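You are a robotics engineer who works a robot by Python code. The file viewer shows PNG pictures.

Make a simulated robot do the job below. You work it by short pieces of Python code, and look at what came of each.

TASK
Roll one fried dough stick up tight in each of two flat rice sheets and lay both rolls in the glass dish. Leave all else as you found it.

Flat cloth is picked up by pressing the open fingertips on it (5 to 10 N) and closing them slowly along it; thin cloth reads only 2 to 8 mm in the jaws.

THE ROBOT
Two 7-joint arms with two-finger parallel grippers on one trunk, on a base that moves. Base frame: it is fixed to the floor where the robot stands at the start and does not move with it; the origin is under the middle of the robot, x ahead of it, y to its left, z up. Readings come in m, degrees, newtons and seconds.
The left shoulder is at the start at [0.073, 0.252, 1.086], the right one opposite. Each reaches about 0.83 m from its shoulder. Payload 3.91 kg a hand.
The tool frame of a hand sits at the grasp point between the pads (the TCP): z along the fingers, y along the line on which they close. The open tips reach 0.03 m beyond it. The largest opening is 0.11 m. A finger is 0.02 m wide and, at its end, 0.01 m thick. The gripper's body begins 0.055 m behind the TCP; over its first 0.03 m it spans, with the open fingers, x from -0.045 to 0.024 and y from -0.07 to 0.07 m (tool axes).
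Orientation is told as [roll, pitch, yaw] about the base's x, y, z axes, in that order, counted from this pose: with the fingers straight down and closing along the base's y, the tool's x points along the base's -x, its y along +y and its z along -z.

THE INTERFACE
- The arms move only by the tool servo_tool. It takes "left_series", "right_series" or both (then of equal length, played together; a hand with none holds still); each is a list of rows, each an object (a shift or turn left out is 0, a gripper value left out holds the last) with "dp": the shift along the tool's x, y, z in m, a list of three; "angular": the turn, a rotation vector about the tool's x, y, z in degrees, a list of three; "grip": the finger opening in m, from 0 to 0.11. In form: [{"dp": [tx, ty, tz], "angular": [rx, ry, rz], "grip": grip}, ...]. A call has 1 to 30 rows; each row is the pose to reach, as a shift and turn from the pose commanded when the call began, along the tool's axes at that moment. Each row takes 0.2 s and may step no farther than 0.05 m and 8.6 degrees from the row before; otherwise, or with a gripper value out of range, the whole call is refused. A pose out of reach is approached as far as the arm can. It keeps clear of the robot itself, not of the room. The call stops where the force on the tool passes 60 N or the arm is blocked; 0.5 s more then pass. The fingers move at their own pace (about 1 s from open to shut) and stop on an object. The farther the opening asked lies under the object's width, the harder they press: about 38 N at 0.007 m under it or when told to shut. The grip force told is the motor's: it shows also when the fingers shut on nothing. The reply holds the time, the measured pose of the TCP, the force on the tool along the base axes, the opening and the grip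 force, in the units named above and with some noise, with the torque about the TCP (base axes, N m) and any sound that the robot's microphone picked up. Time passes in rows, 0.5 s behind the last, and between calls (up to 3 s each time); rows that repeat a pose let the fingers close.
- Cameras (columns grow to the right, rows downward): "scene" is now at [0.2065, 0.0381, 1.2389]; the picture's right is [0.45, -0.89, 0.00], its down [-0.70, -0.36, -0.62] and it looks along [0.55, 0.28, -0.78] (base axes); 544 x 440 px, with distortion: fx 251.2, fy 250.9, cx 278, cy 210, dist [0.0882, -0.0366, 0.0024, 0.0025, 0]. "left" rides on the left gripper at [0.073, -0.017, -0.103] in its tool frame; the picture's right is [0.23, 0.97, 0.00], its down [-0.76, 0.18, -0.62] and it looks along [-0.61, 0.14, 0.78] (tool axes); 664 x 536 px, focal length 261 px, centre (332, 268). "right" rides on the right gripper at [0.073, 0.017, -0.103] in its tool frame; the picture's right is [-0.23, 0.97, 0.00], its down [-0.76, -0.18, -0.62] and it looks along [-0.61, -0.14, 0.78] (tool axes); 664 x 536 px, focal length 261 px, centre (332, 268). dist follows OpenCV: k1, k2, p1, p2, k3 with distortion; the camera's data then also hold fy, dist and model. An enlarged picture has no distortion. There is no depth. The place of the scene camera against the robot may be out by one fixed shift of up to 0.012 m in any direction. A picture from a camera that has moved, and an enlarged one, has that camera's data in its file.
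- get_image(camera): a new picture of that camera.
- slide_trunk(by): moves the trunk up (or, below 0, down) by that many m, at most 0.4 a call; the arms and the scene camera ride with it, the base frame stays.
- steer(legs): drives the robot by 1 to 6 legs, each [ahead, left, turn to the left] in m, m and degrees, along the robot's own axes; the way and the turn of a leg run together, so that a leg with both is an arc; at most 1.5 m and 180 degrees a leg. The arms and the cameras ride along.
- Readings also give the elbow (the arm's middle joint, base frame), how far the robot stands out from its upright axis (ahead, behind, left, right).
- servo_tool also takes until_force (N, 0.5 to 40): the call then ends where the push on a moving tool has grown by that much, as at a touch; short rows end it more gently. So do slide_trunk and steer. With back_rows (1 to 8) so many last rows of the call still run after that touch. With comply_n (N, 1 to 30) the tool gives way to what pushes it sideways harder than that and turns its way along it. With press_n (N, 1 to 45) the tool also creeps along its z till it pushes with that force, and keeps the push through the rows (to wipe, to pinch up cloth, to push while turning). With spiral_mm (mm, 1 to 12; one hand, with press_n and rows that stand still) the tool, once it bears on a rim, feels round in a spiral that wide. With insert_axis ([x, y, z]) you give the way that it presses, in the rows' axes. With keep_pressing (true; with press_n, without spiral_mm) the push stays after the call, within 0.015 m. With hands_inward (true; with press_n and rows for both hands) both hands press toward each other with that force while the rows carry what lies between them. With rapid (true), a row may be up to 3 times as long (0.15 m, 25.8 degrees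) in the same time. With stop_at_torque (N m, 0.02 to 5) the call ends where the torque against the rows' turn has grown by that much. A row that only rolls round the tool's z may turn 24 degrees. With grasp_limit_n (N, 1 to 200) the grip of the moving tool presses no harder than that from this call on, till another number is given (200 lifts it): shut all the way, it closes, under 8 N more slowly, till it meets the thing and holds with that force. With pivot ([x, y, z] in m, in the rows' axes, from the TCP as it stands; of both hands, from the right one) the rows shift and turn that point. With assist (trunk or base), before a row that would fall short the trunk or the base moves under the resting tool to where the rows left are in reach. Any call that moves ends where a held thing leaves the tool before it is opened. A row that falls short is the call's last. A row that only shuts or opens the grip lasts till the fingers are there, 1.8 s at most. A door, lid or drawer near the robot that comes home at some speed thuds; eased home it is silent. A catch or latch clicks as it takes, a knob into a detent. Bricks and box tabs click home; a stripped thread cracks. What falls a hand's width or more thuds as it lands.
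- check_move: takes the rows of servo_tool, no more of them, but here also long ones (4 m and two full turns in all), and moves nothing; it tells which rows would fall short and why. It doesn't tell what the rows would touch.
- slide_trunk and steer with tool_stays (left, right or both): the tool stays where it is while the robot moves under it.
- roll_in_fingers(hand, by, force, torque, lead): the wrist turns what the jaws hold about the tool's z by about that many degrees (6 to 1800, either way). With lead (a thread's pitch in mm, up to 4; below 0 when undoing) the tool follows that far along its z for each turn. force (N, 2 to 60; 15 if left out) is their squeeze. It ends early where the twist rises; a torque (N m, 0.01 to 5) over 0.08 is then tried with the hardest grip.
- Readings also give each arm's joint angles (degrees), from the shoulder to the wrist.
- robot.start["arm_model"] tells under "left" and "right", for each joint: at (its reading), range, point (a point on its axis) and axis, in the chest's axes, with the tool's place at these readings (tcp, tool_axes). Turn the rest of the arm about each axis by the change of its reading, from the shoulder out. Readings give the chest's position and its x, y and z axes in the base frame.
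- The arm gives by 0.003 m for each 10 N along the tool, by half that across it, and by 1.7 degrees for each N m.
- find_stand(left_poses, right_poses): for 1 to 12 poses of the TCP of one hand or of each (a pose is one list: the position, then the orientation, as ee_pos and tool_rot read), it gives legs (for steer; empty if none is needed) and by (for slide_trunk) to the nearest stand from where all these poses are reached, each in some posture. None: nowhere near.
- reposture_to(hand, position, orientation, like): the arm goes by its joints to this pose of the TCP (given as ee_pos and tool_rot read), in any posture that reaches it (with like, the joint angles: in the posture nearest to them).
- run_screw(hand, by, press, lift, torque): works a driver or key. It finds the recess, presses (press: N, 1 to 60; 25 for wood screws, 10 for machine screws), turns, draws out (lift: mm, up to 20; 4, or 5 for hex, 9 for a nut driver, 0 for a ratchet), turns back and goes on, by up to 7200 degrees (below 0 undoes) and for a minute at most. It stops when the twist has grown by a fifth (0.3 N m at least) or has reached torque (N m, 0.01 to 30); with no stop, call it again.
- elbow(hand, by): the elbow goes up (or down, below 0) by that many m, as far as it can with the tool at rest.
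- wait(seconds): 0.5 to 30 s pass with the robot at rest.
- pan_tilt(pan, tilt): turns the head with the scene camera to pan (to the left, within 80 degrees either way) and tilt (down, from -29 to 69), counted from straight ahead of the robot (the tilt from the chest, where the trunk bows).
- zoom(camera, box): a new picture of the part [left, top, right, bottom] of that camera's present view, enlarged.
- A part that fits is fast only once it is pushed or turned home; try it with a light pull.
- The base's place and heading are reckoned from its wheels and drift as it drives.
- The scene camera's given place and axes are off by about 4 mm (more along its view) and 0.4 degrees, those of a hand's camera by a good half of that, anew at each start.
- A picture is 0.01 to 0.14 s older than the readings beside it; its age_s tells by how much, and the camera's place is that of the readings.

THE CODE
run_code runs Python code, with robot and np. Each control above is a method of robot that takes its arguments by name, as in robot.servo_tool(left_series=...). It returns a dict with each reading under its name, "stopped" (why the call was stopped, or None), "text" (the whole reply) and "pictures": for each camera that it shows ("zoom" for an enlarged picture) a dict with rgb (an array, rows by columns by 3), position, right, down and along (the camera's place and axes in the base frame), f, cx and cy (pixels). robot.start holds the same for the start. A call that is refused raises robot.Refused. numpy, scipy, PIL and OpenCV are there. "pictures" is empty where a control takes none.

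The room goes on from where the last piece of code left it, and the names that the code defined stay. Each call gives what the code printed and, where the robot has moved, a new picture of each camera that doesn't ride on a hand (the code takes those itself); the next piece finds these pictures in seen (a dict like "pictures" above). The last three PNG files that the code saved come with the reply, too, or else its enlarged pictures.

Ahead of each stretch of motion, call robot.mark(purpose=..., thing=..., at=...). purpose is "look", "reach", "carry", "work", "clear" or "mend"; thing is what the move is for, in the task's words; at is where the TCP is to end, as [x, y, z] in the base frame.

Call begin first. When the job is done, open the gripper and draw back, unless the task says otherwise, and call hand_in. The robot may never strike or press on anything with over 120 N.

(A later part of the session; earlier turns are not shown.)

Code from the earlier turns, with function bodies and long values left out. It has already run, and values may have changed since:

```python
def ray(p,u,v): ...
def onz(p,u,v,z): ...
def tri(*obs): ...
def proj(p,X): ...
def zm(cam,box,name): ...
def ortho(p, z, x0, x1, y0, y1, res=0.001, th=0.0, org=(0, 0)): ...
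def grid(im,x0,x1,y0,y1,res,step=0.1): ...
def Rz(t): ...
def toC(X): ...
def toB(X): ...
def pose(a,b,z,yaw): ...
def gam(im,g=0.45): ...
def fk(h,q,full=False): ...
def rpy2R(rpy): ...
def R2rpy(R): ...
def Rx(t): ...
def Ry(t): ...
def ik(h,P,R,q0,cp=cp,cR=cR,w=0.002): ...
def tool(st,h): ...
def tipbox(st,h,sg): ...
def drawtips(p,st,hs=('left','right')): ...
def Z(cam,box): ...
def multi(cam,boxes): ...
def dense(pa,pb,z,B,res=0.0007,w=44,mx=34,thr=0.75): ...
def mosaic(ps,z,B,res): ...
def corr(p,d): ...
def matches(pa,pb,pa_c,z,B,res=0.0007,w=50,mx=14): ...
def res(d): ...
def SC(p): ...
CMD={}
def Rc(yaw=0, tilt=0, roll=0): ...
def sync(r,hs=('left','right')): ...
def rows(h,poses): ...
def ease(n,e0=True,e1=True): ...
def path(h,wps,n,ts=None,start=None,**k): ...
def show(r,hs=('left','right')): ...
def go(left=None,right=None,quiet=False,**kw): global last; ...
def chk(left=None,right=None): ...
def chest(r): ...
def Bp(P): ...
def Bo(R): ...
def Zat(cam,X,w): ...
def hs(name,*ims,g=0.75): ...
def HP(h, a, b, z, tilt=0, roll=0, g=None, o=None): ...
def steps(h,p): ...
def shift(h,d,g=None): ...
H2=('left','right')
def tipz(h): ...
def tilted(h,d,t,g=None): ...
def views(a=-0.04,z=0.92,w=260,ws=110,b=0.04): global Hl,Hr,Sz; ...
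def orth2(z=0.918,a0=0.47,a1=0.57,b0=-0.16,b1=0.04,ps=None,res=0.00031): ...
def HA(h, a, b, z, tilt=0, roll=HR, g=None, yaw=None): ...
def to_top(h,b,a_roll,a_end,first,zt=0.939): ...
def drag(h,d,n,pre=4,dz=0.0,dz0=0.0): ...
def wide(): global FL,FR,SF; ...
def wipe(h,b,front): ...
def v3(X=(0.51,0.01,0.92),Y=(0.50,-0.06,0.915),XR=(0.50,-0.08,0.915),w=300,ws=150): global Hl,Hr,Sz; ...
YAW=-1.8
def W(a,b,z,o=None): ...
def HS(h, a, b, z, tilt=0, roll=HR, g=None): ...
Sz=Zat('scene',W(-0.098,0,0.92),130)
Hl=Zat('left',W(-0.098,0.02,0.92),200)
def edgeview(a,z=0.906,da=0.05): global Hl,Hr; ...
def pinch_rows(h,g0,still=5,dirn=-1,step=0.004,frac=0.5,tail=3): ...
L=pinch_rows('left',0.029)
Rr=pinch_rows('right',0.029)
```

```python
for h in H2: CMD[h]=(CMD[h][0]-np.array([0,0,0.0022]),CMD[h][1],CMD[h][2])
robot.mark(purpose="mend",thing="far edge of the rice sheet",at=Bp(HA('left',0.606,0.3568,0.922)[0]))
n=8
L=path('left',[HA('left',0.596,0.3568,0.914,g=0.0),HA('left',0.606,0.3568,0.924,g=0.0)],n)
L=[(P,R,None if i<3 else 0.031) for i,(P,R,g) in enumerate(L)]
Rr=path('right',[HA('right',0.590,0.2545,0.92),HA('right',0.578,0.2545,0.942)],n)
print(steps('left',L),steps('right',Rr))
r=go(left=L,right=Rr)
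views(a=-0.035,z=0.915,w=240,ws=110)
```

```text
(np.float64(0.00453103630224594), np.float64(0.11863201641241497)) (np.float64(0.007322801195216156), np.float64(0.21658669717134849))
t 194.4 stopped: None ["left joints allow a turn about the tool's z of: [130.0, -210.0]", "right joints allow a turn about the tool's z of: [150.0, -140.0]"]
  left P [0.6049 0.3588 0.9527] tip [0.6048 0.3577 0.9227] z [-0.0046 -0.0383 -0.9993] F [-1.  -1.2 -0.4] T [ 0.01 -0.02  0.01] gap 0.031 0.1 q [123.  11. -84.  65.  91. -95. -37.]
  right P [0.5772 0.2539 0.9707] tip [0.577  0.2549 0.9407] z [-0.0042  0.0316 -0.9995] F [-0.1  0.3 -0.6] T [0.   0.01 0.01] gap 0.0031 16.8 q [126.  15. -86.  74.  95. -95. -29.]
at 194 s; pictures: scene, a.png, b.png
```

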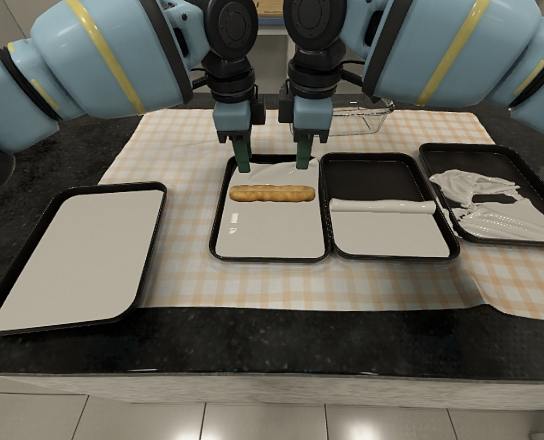

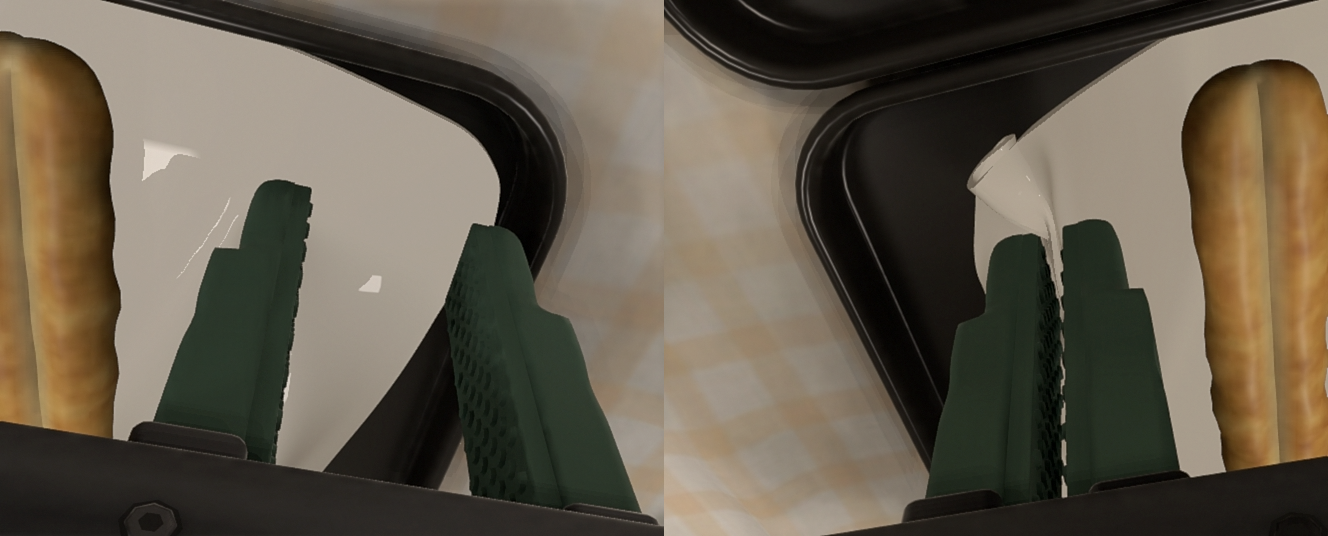

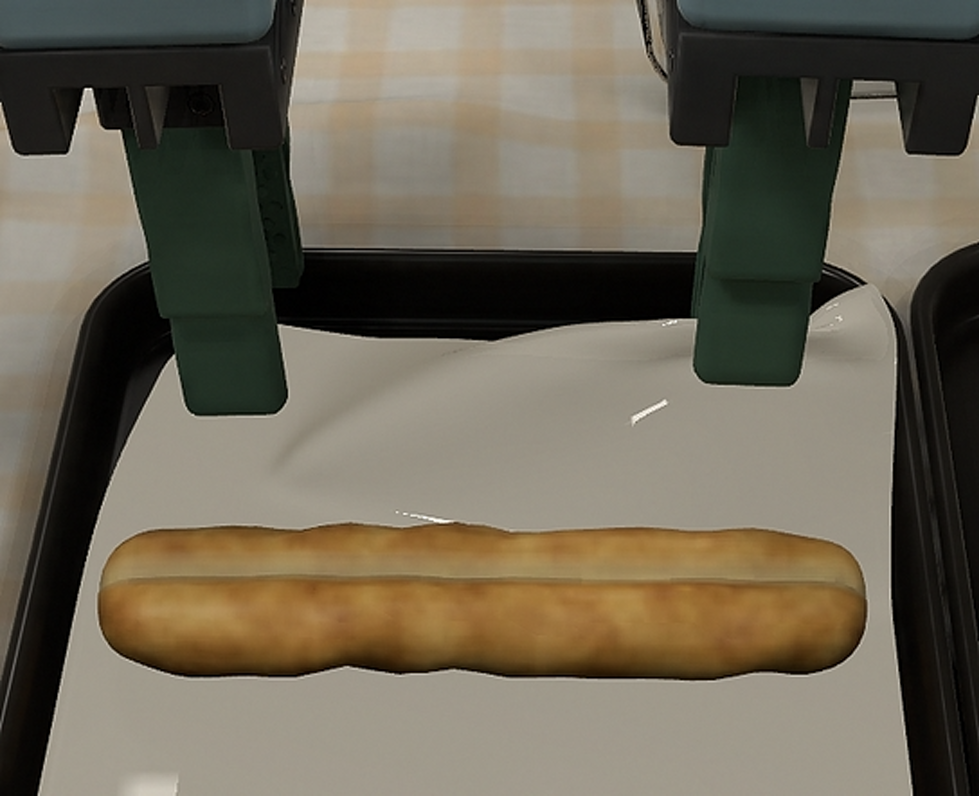

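```python
orth2(z=0.907,a0=0.51,a1=0.66,b0=0.22,b1=0.41,res=0.00031)
p=Zat('left',W(-0.04,0.03,0.91),150)
x=p['rgb'].astype(float);x=np.clip((x-110)*3,0,255).astype(np.uint8)
q=Sz['rgb'].astype(float);q=np.clip((q-110)*3,0,255).astype(np.uint8)
hs('a.png',x,q,g=1)
```

```text
at 194 s; pictures: o.png, a.png
```

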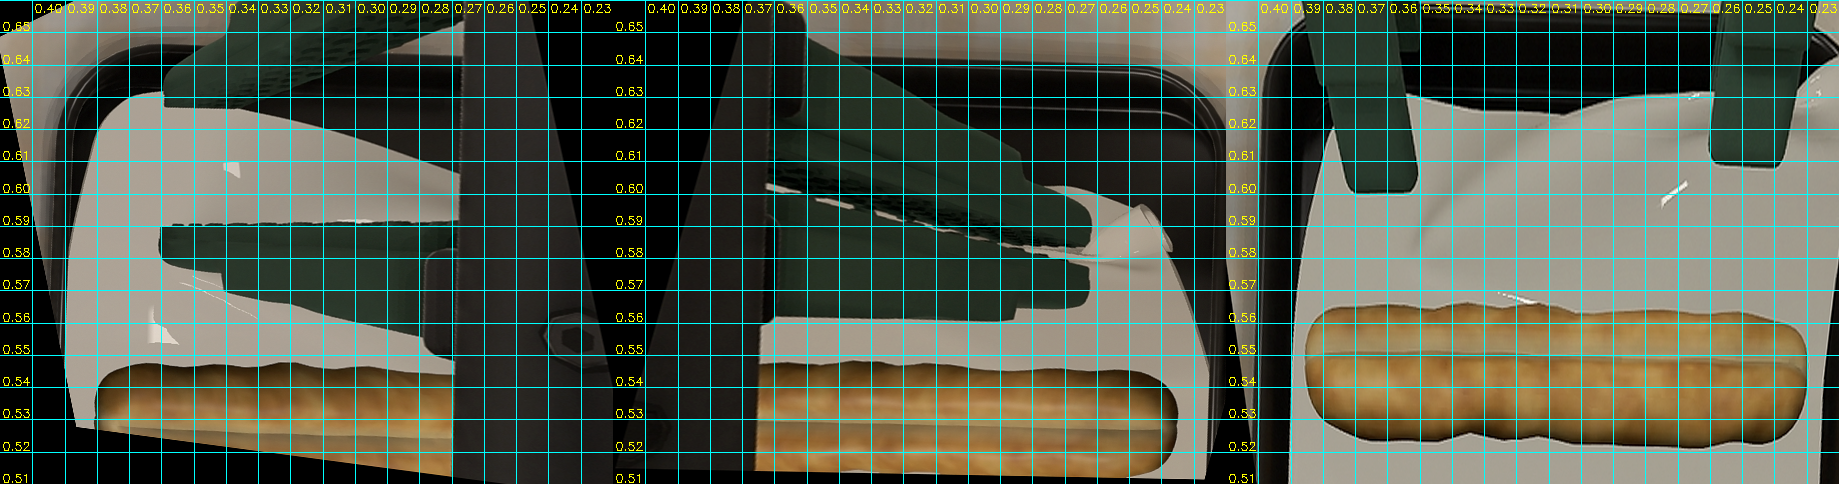

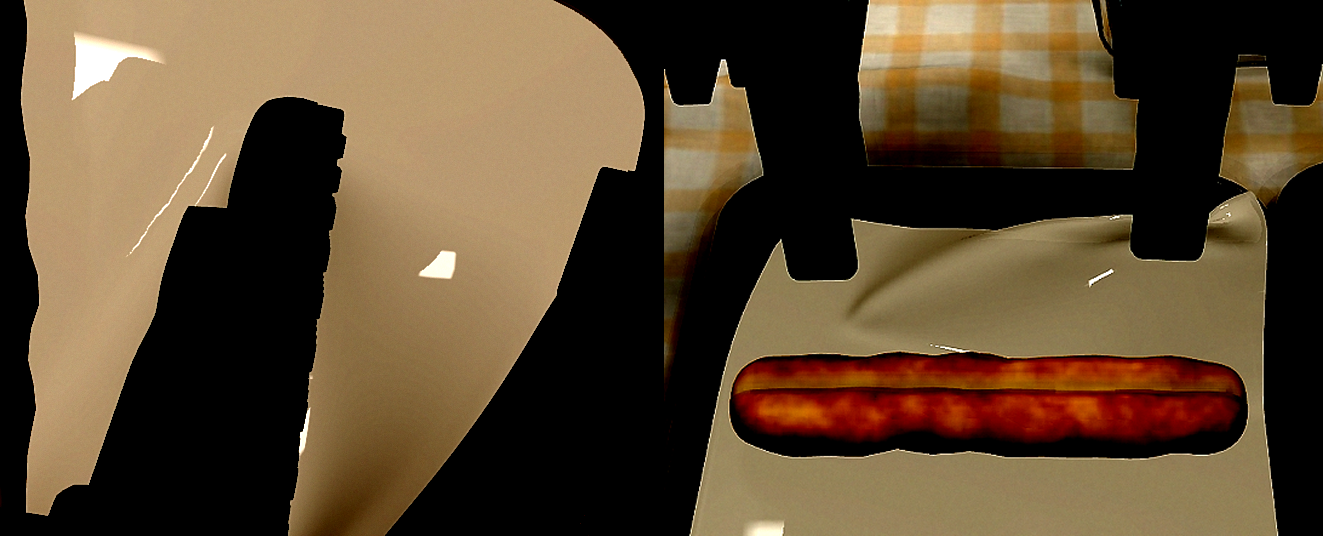

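```python
robot.mark(purpose="mend",thing="far edge of the rice sheet",at=Bp(HA('left',0.5985,0.3555,0.906)[0]))
n=5
L=path('left',[HA('left',0.5995,0.3555,0.913,tilt=1,g=0.038)],n)
L=[(P,R,0.038) for P,R,g in L]
Rr=path('right',[HA('right',0.588,0.2545,0.939)],n)
r=go(left=L,right=Rr,quiet=True)
L=[shift('left',(0,0,-0.002*i)) for i in range(1,5)]
r=go(left=L,until_force=3)
views(a=-0.035,z=0.915,w=200,ws=110)
x=np.clip((Hl['rgb'].astype(float)-110)*3,0,255).astype(np.uint8);q=np.clip((Sz['rgb'].astype(float)-110)*3,0,255).astype(np.uint8)
hs('o.png',x,q,g=1)
```

```text
t 197.1 stopped: None ["left joints allow a turn about the tool's z of: [130.0, -210.0]"]
  left P [0.5989 0.358  0.9356] tip [0.5984 0.3567 0.9056] z [-0.0186 -0.0414 -0.999 ] F [ 0.4 -0.3  3.1] T [-0.   -0.08  0.01] gap 0.038 0.2 q [121.  12. -84.  67.  91. -94. -36.]
at 197 s; pictures: scene, a.png, b.png, o.png
```

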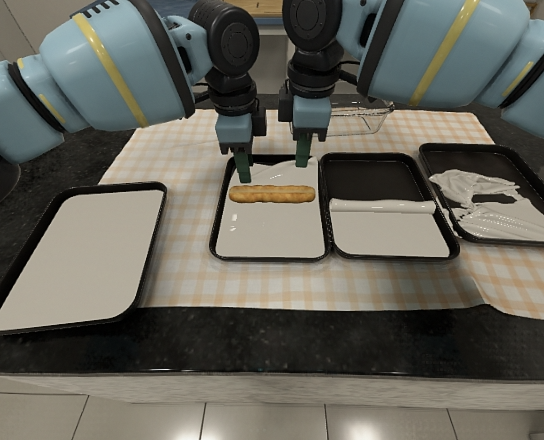

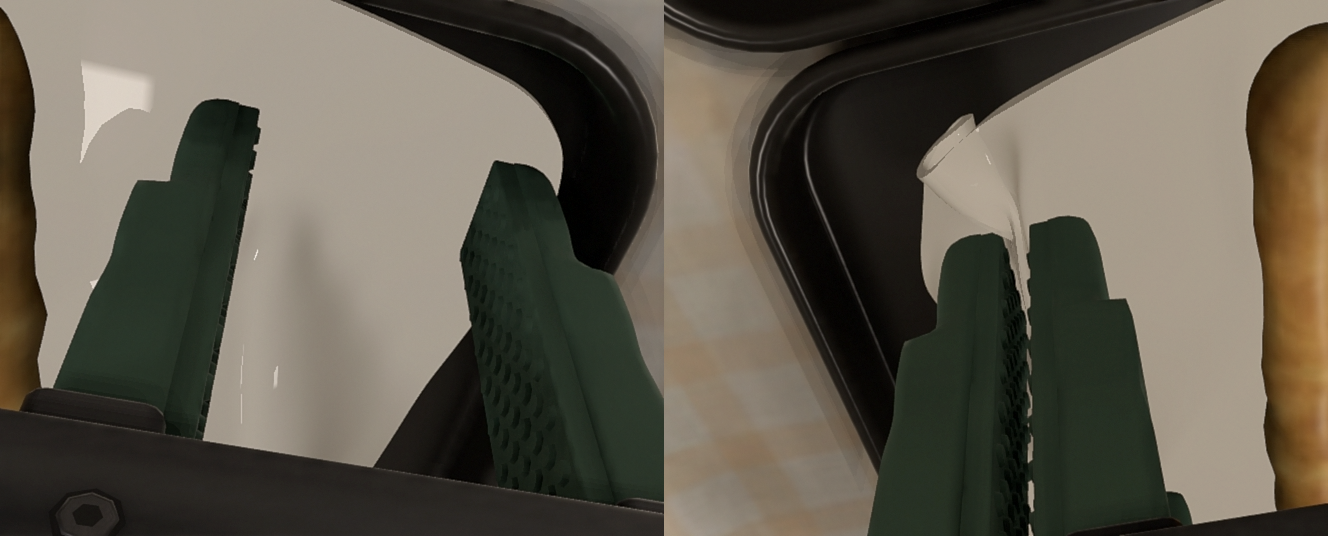

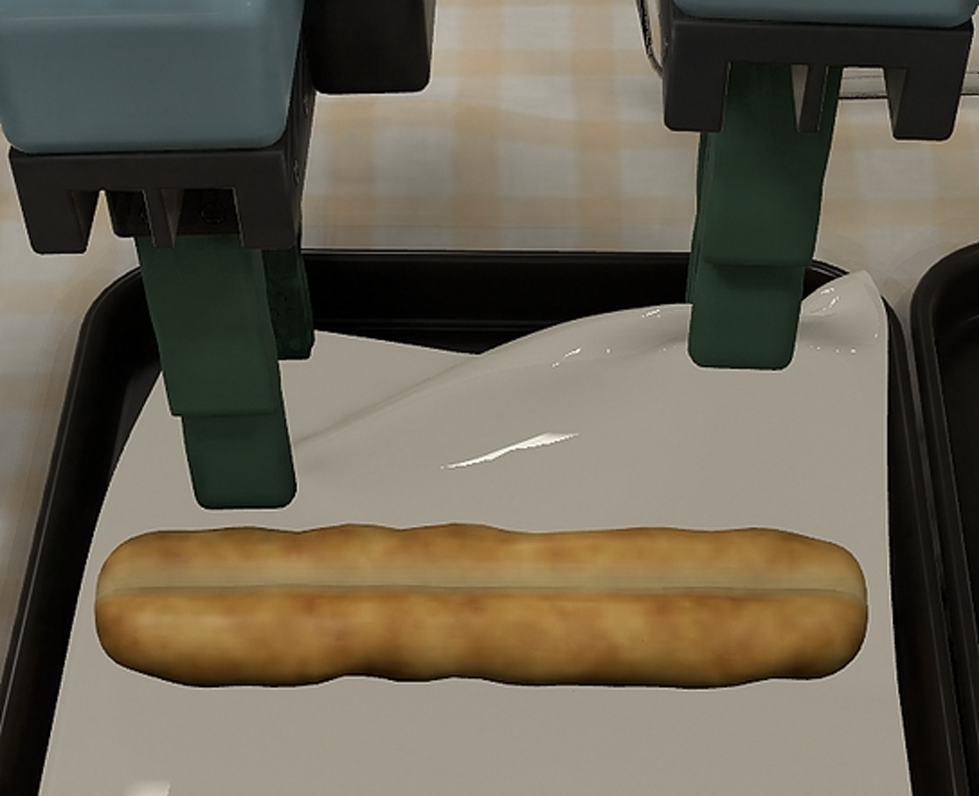

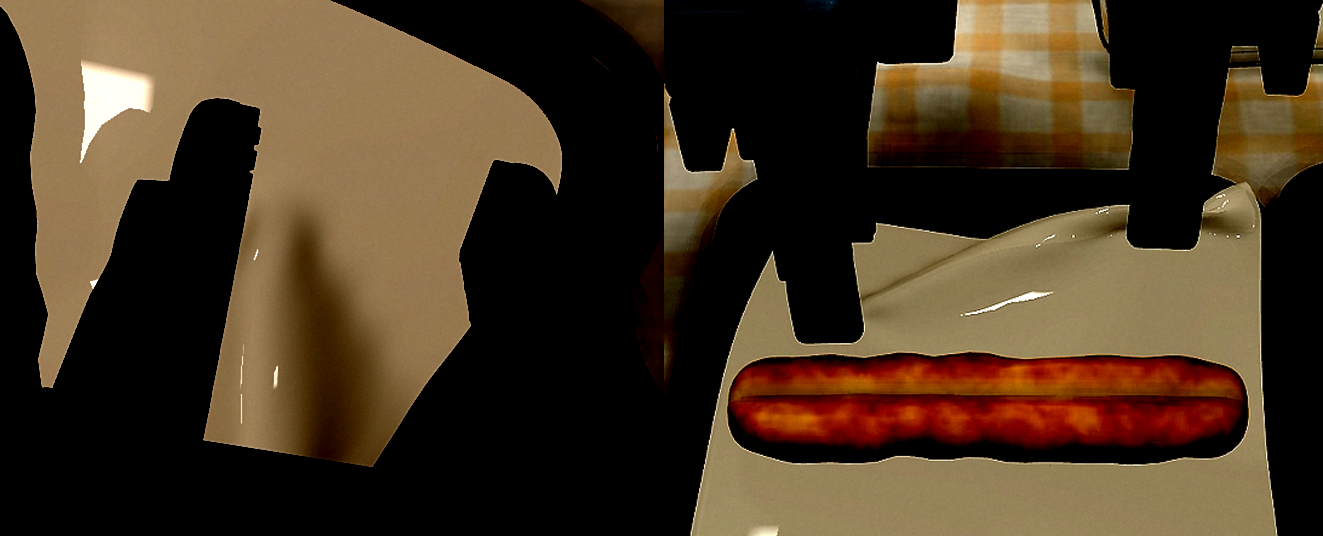

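```python
robot.mark(purpose="work",thing="far edge of the rice sheet",at=Bp(CMD['left'][0]+np.array([-0.012,0,0])))
L=pinch_rows('left',0.038,still=3,frac=0.35)
r=go(left=L,press_n=7,grasp_limit_n=15)
views(a=-0.045,z=0.915,w=240,ws=110)
```

```text
t 200.6 stopped: None ["left joints allow a turn about the tool's z of: [130.0, -200.0]"]
  left P [0.5867 0.3577 0.9354] tip [0.5862 0.3567 0.9054] z [-0.0149 -0.0345 -0.9993] F [-0.2 -0.2  5.4] T [0.03 0.01 0.03] gap 0.0003 38.3 q [121.  13. -84.  71.  90. -94. -33.]
at 201 s; pictures: scene, a.png, b.png
```

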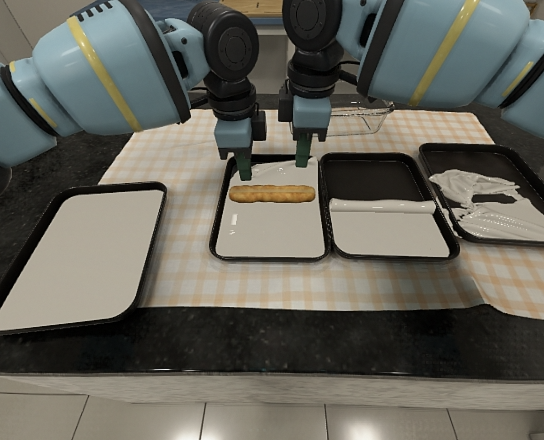

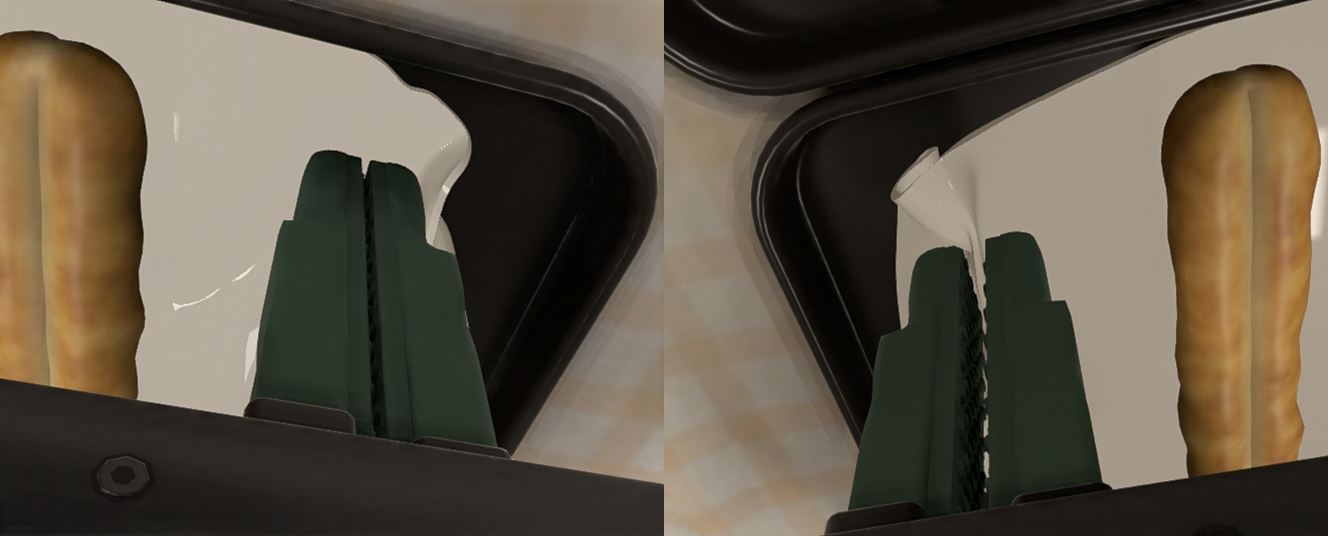

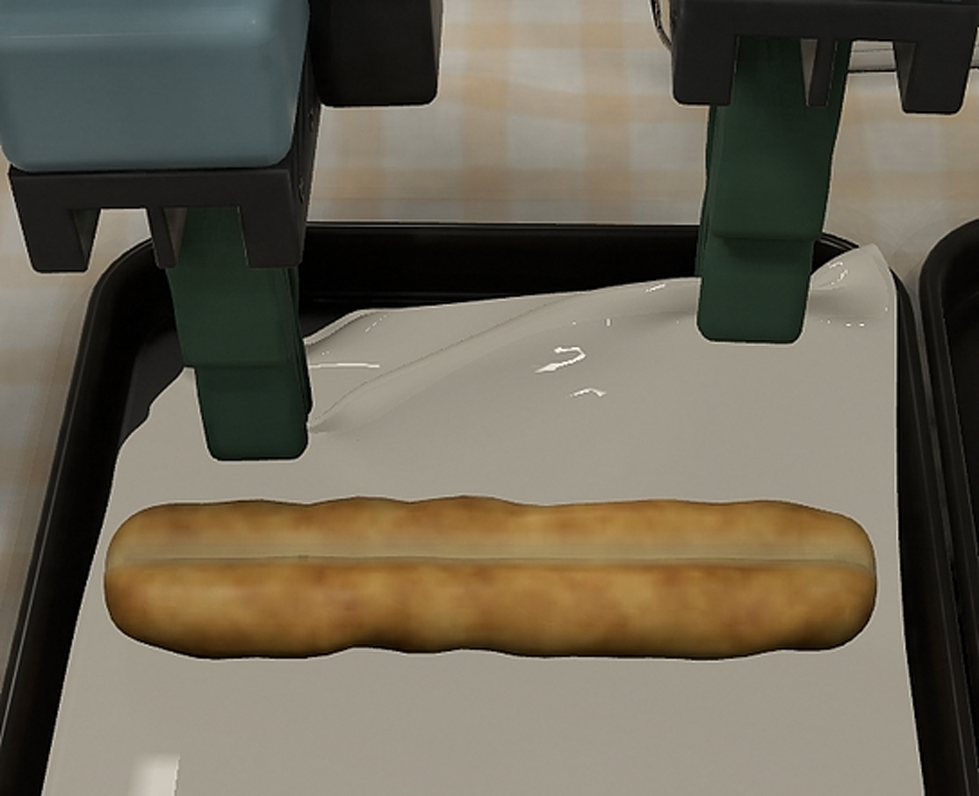

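```python
CMD['left']=(CMD['left'][0]-np.array([0,0,0.0018]),CMD['left'][1],0.0)
robot.mark(purpose="work",thing="far edge of the rice sheet",at=Bp(HA('left',0.586,0.3567,0.922)[0]))
L=path('left',[HA('left',0.586,0.3567,0.922,tilt=0)],5)
r=go(left=L)
views(a=-0.045,z=0.915,w=240,ws=110)
x=np.clip((Hl['rgb'].astype(float)-110)*3,0,255).astype(np.uint8);q=np.clip((Sz['rgb'].astype(float)-110)*3,0,255).astype(np.uint8)
hs('o.png',x,q,g=1)
```

```text
t 202.0 stopped: None ["left joints allow a turn about the tool's z of: [130.0, -200.0]"]
  left P [0.5865 0.3567 0.9513] tip [0.5861 0.3557 0.9213] z [-0.0117 -0.0345 -0.9993] F [-0.6 -0.2 -0.9] T [0.02 0.01 0.  ] gap 0.0002 37.8 q [122.  13. -83.  71.  91. -96. -33.]
at 202 s; pictures: scene, a.png, b.png, o.png
```

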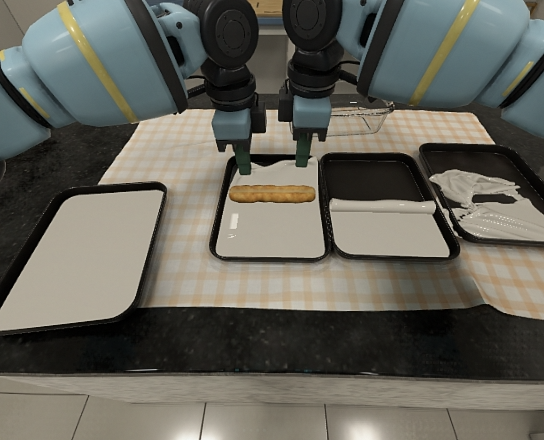

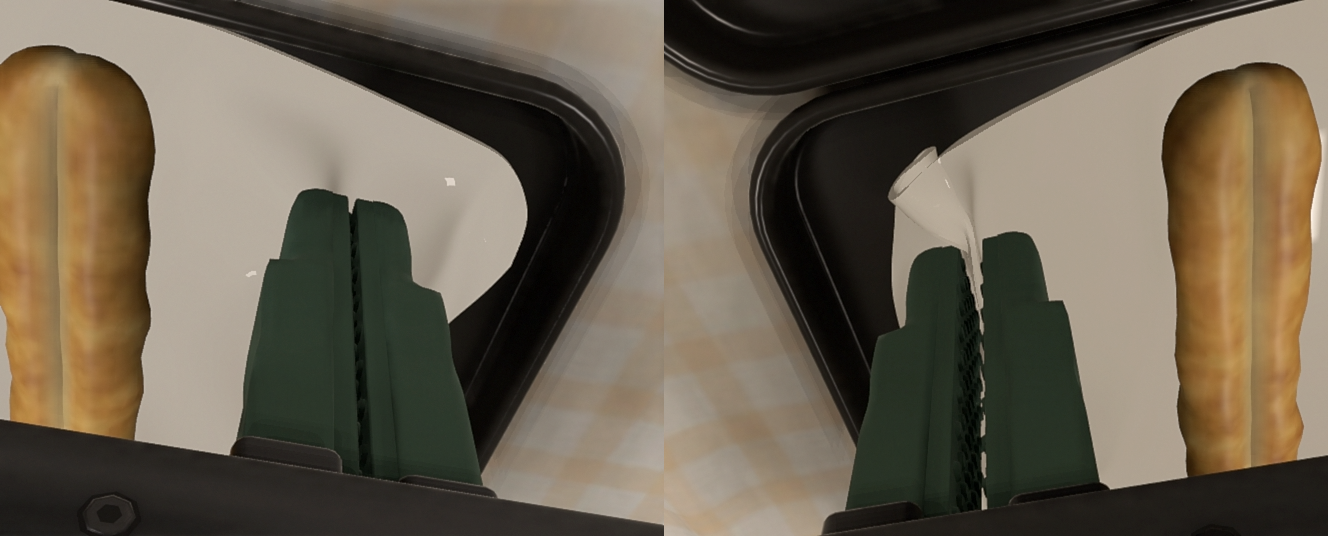

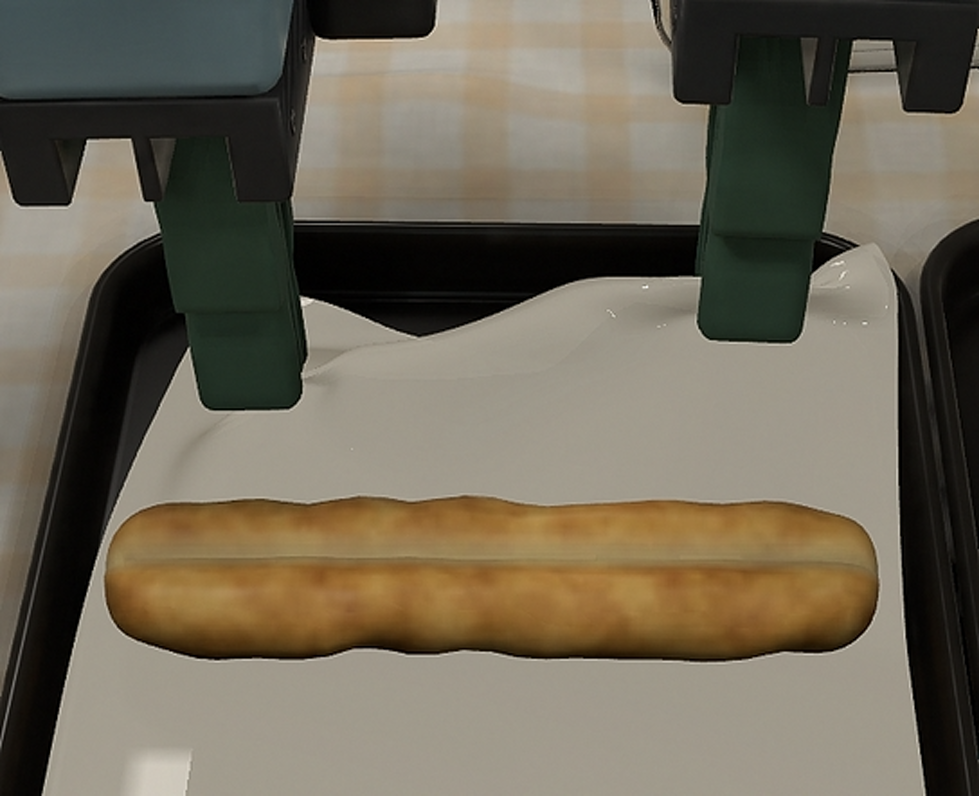

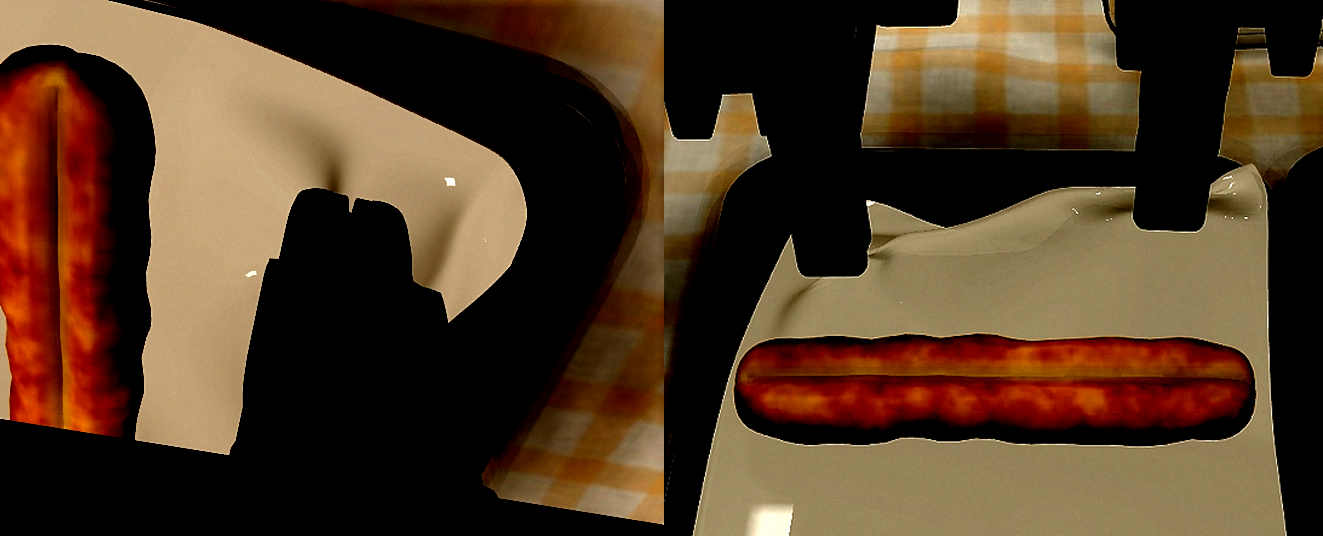

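```python
robot.mark(purpose="mend",thing="far edge of the rice sheet",at=Bp(HA('left',0.568,0.3567,0.917)[0]))
L=path('left',[HA('left',0.575,0.3567,0.924),HA('left',0.567,0.3567,0.917)],6)
r=go(left=L)
views(a=-0.045,z=0.915,w=240,ws=110)
orth2(z=0.907,a0=0.51,a1=0.66,b0=0.22,b1=0.41,res=0.00031)
```

```text
t 203.6 stopped: None ["left joints allow a turn about the tool's z of: [140.0, -200.0]"]
  left P [0.5675 0.357  0.9461] tip [0.5672 0.356  0.9161] z [-0.01   -0.0346 -0.9994] F [ 0.5  0.3 -1.5] T [-0.01 -0.01 -0.01] gap 0.0002 29.7 q [122.  15. -83.  77.  91. -96. -29.]
at 204 s; pictures: scene, a.png, b.png, o.png
```

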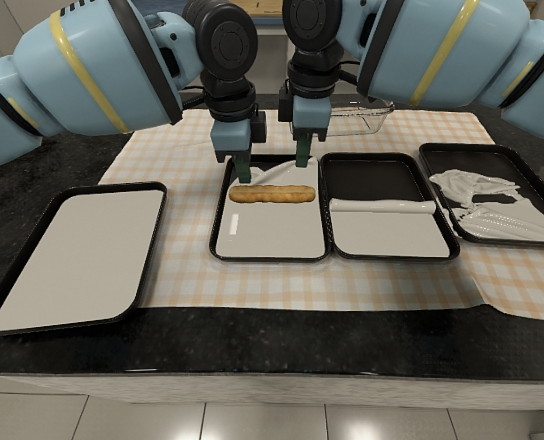

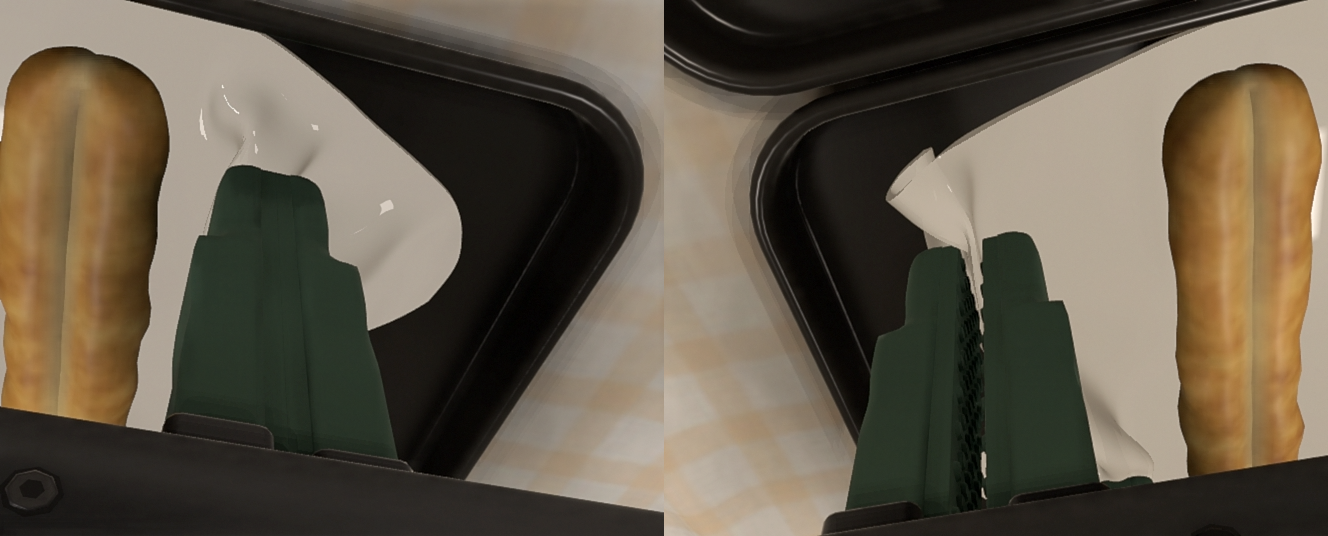

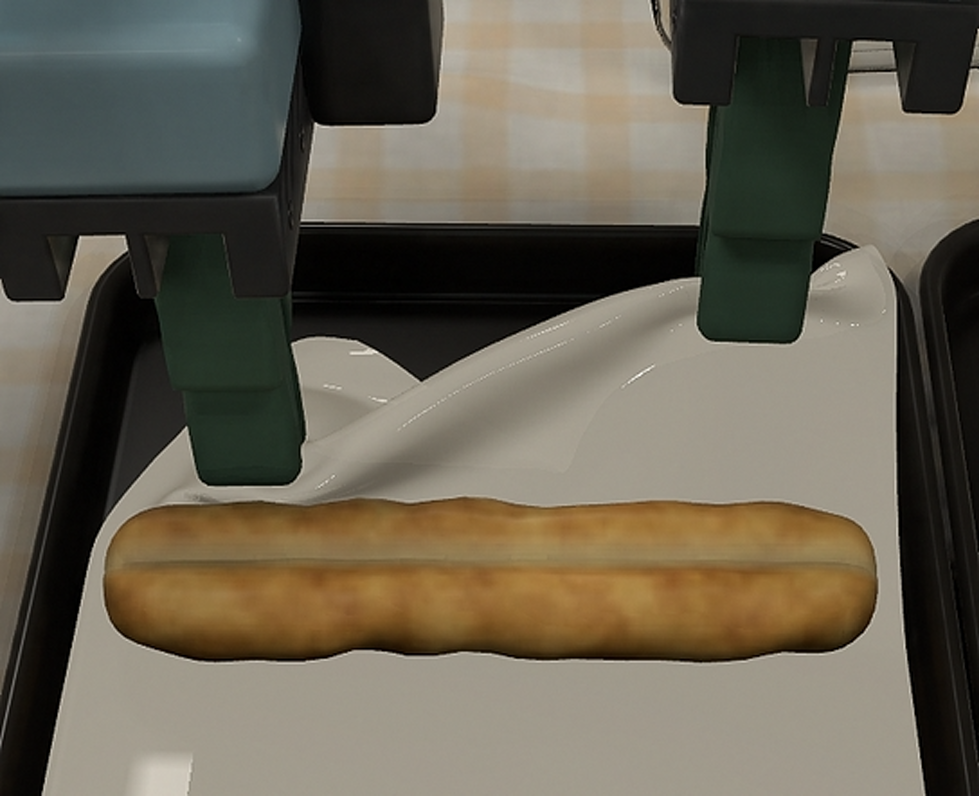

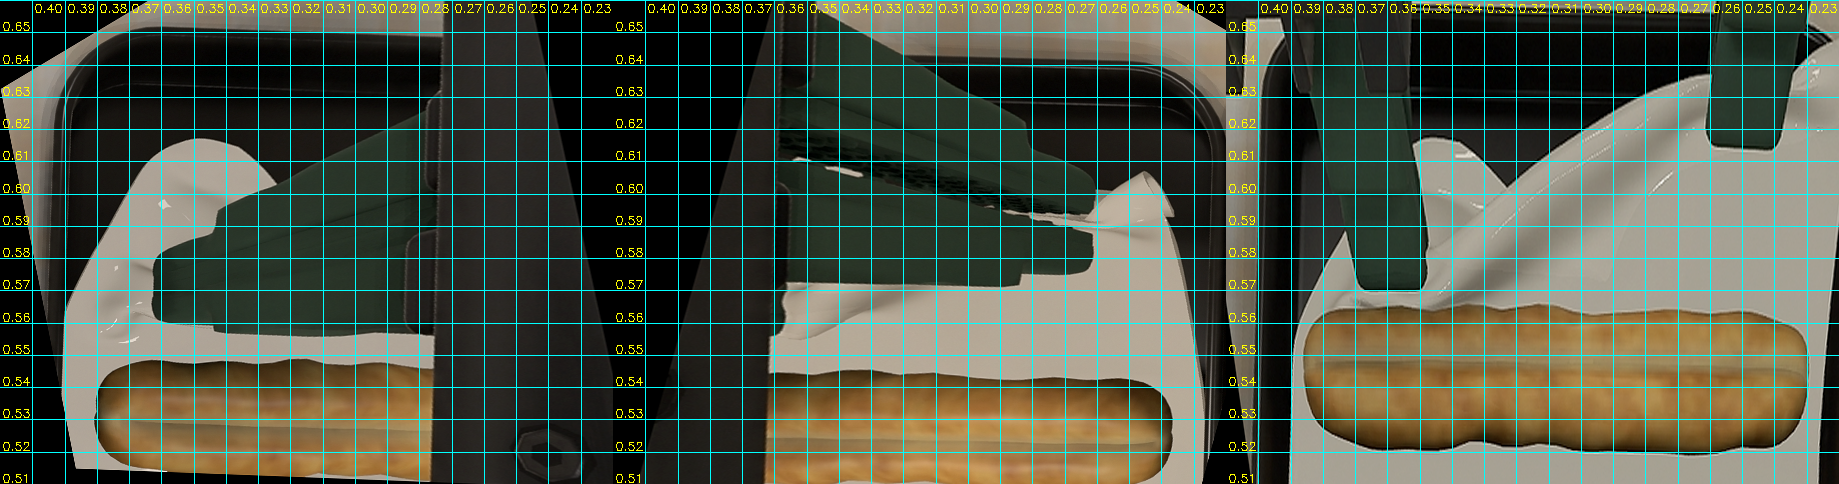

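```python
robot.mark(purpose="mend",thing="left corner of the rice sheet",at=Bp(HA('left',0.604,0.3567,0.928)[0]))
L=[HA('left',0.568,0.3567,0.917,g=0.007),HA('left',0.568,0.3567,0.919,g=0.007)]
L+=path('left',[HA('left',0.574,0.3567,0.931,g=0.007),HA('left',0.604,0.3567,0.930,g=0.007)],6,start=L[-1])
L=[(P,R,0.007 if i<4 else 0.028) for i,(P,R,g) in enumerate(L)]
r=go(left=L)
views(a=-0.035,z=0.915,w=240,ws=110)
orth2(z=0.907,a0=0.51,a1=0.66,b0=0.22,b1=0.41,res=0.00031)
```

```text
t 205.6 stopped: None ["left joints allow a turn about the tool's z of: [130.0, -210.0]"]
  left P [0.6034 0.3561 0.9596] tip [0.6031 0.355  0.9296] z [-0.0083 -0.0364 -0.9993] F [ 0.4 -0.   0.4] T [-0.03 -0.01 -0.02] gap 0.0282 0.1 q [124.  11. -84.  65.  92. -96. -37.]
at 206 s; pictures: scene, a.png, b.png, o.png
```

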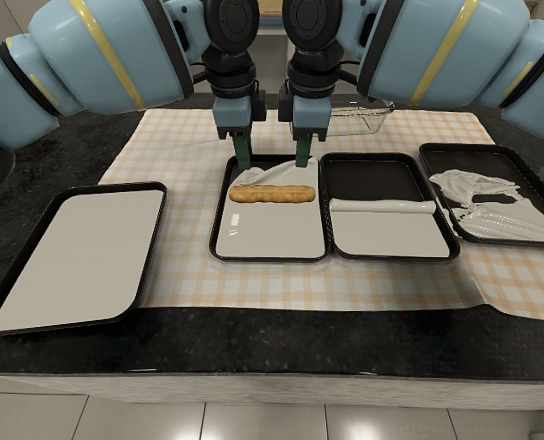

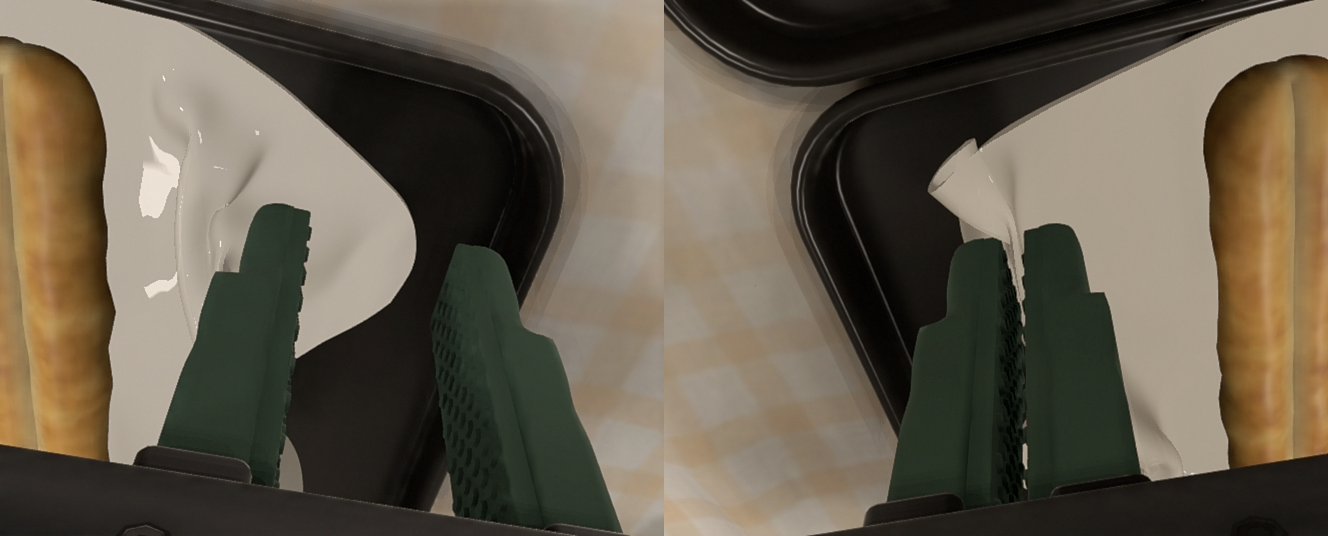

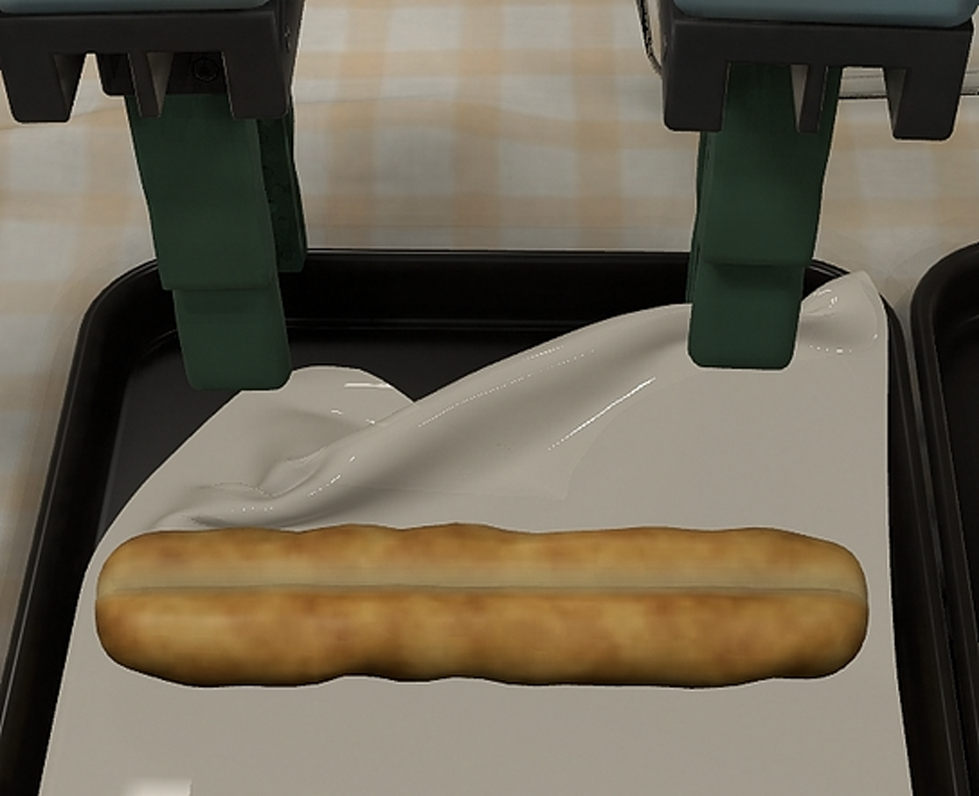

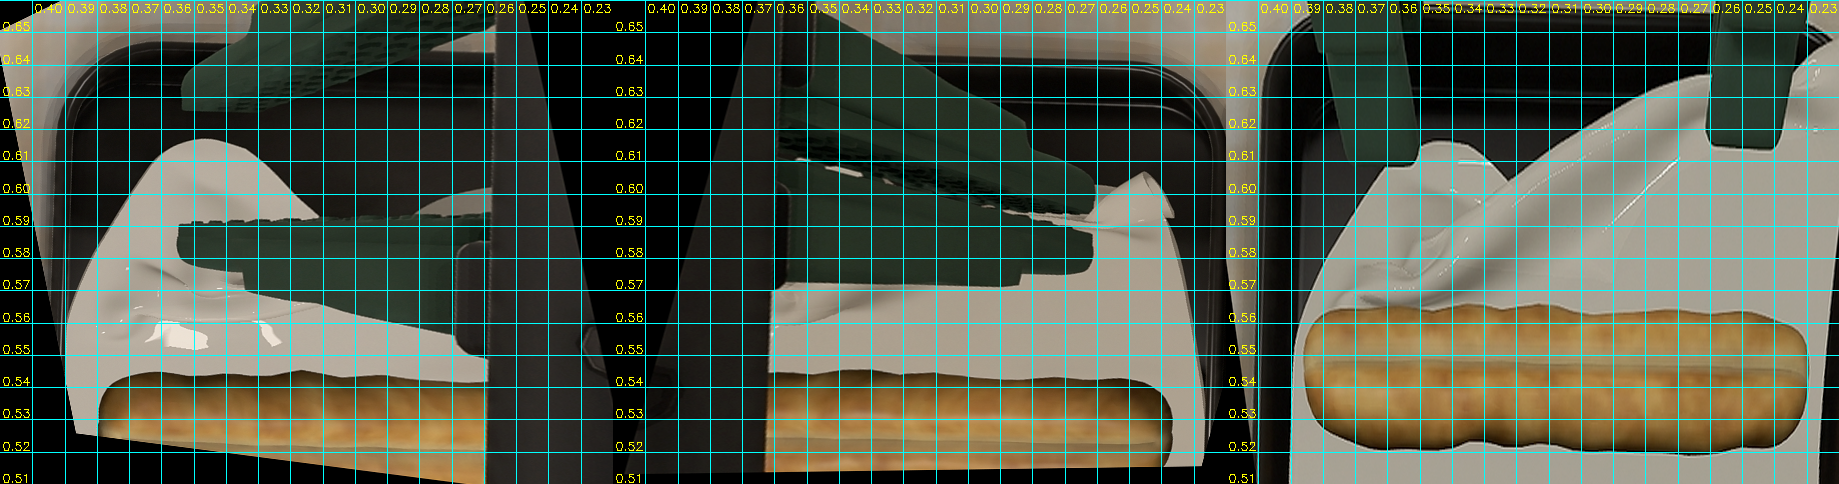

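```python
robot.mark(purpose="mend",thing="left corner of the rice sheet",at=Bp(HA('left',0.6035,0.350,0.905)[0]))
n=5
L=path('left',[HA('left',0.6045,0.3505,0.912,tilt=3,roll=0,g=0.028)],n)
Rr=path('right',[HA('right',0.588,0.2535,0.939,roll=8)],n)
print(chk(left=L,right=Rr))
r=go(left=L,right=Rr,quiet=True)
L=[shift('left',(0,0,-0.002*i)) for i in range(1,5)]
r=go(left=L,until_force=3)
views(a=-0.03,z=0.91,w=180,ws=110)
```

```text
every row is in reach
None
t 208.2 stopped: None ["left joints allow a turn about the tool's z of: [130.0, -210.0]"]
  left P [0.6053 0.3505 0.9349] tip [0.6036 0.3504 0.9049] z [-0.056  -0.0051 -0.9984] F [ 1.4 -0.3  2.9] T [-0.   -0.07 -0.01] gap 0.0284 0.3 q [122.   8. -85.  60.  91. -97. -39.]
at 208 s; pictures: scene, a.png, b.png
```

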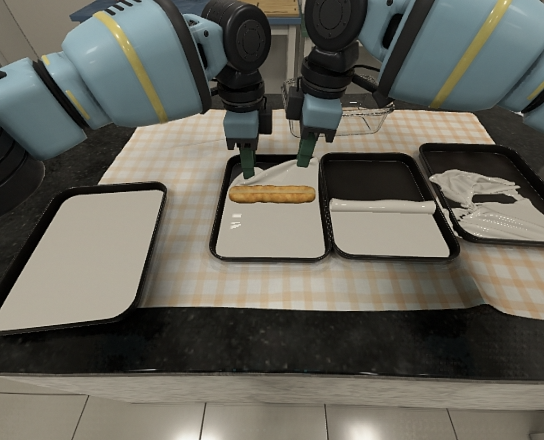

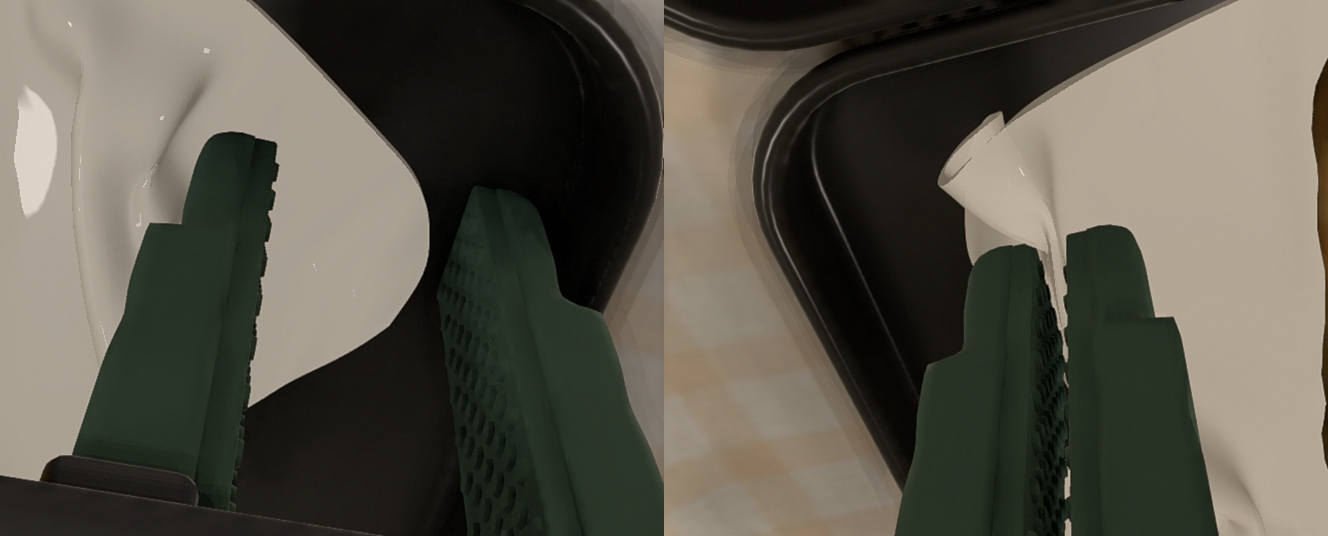

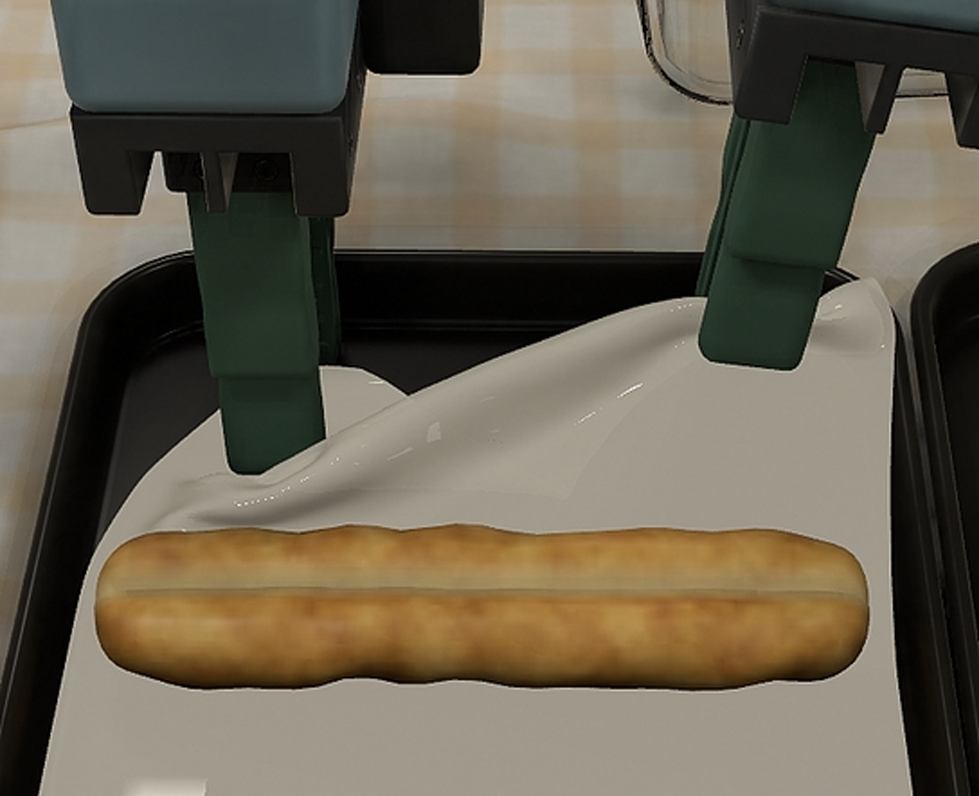

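```python
robot.mark(purpose="work",thing="left corner of the rice sheet",at=Bp(CMD['left'][0]+np.array([-0.009,0,0])))
L=pinch_rows('left',0.028,still=3,frac=0.35)
r=go(left=L,press_n=6,grasp_limit_n=15)
views(a=-0.035,z=0.91,w=180,ws=110)
```

```text
t 211.2 stopped: None ["left joints allow a turn about the tool's z of: [130.0, -210.0]"]
  left P [0.5972 0.3507 0.9346] tip [0.5953 0.3506 0.9047] z [-0.0612 -0.003  -0.9981] F [ 0.4 -0.1  6.8] T [-0.01  0.03 -0.01] gap 0.0028 17.0 q [121.   9. -84.  63.  91. -97. -38.]
at 211 s; pictures: scene, a.png, b.png
```

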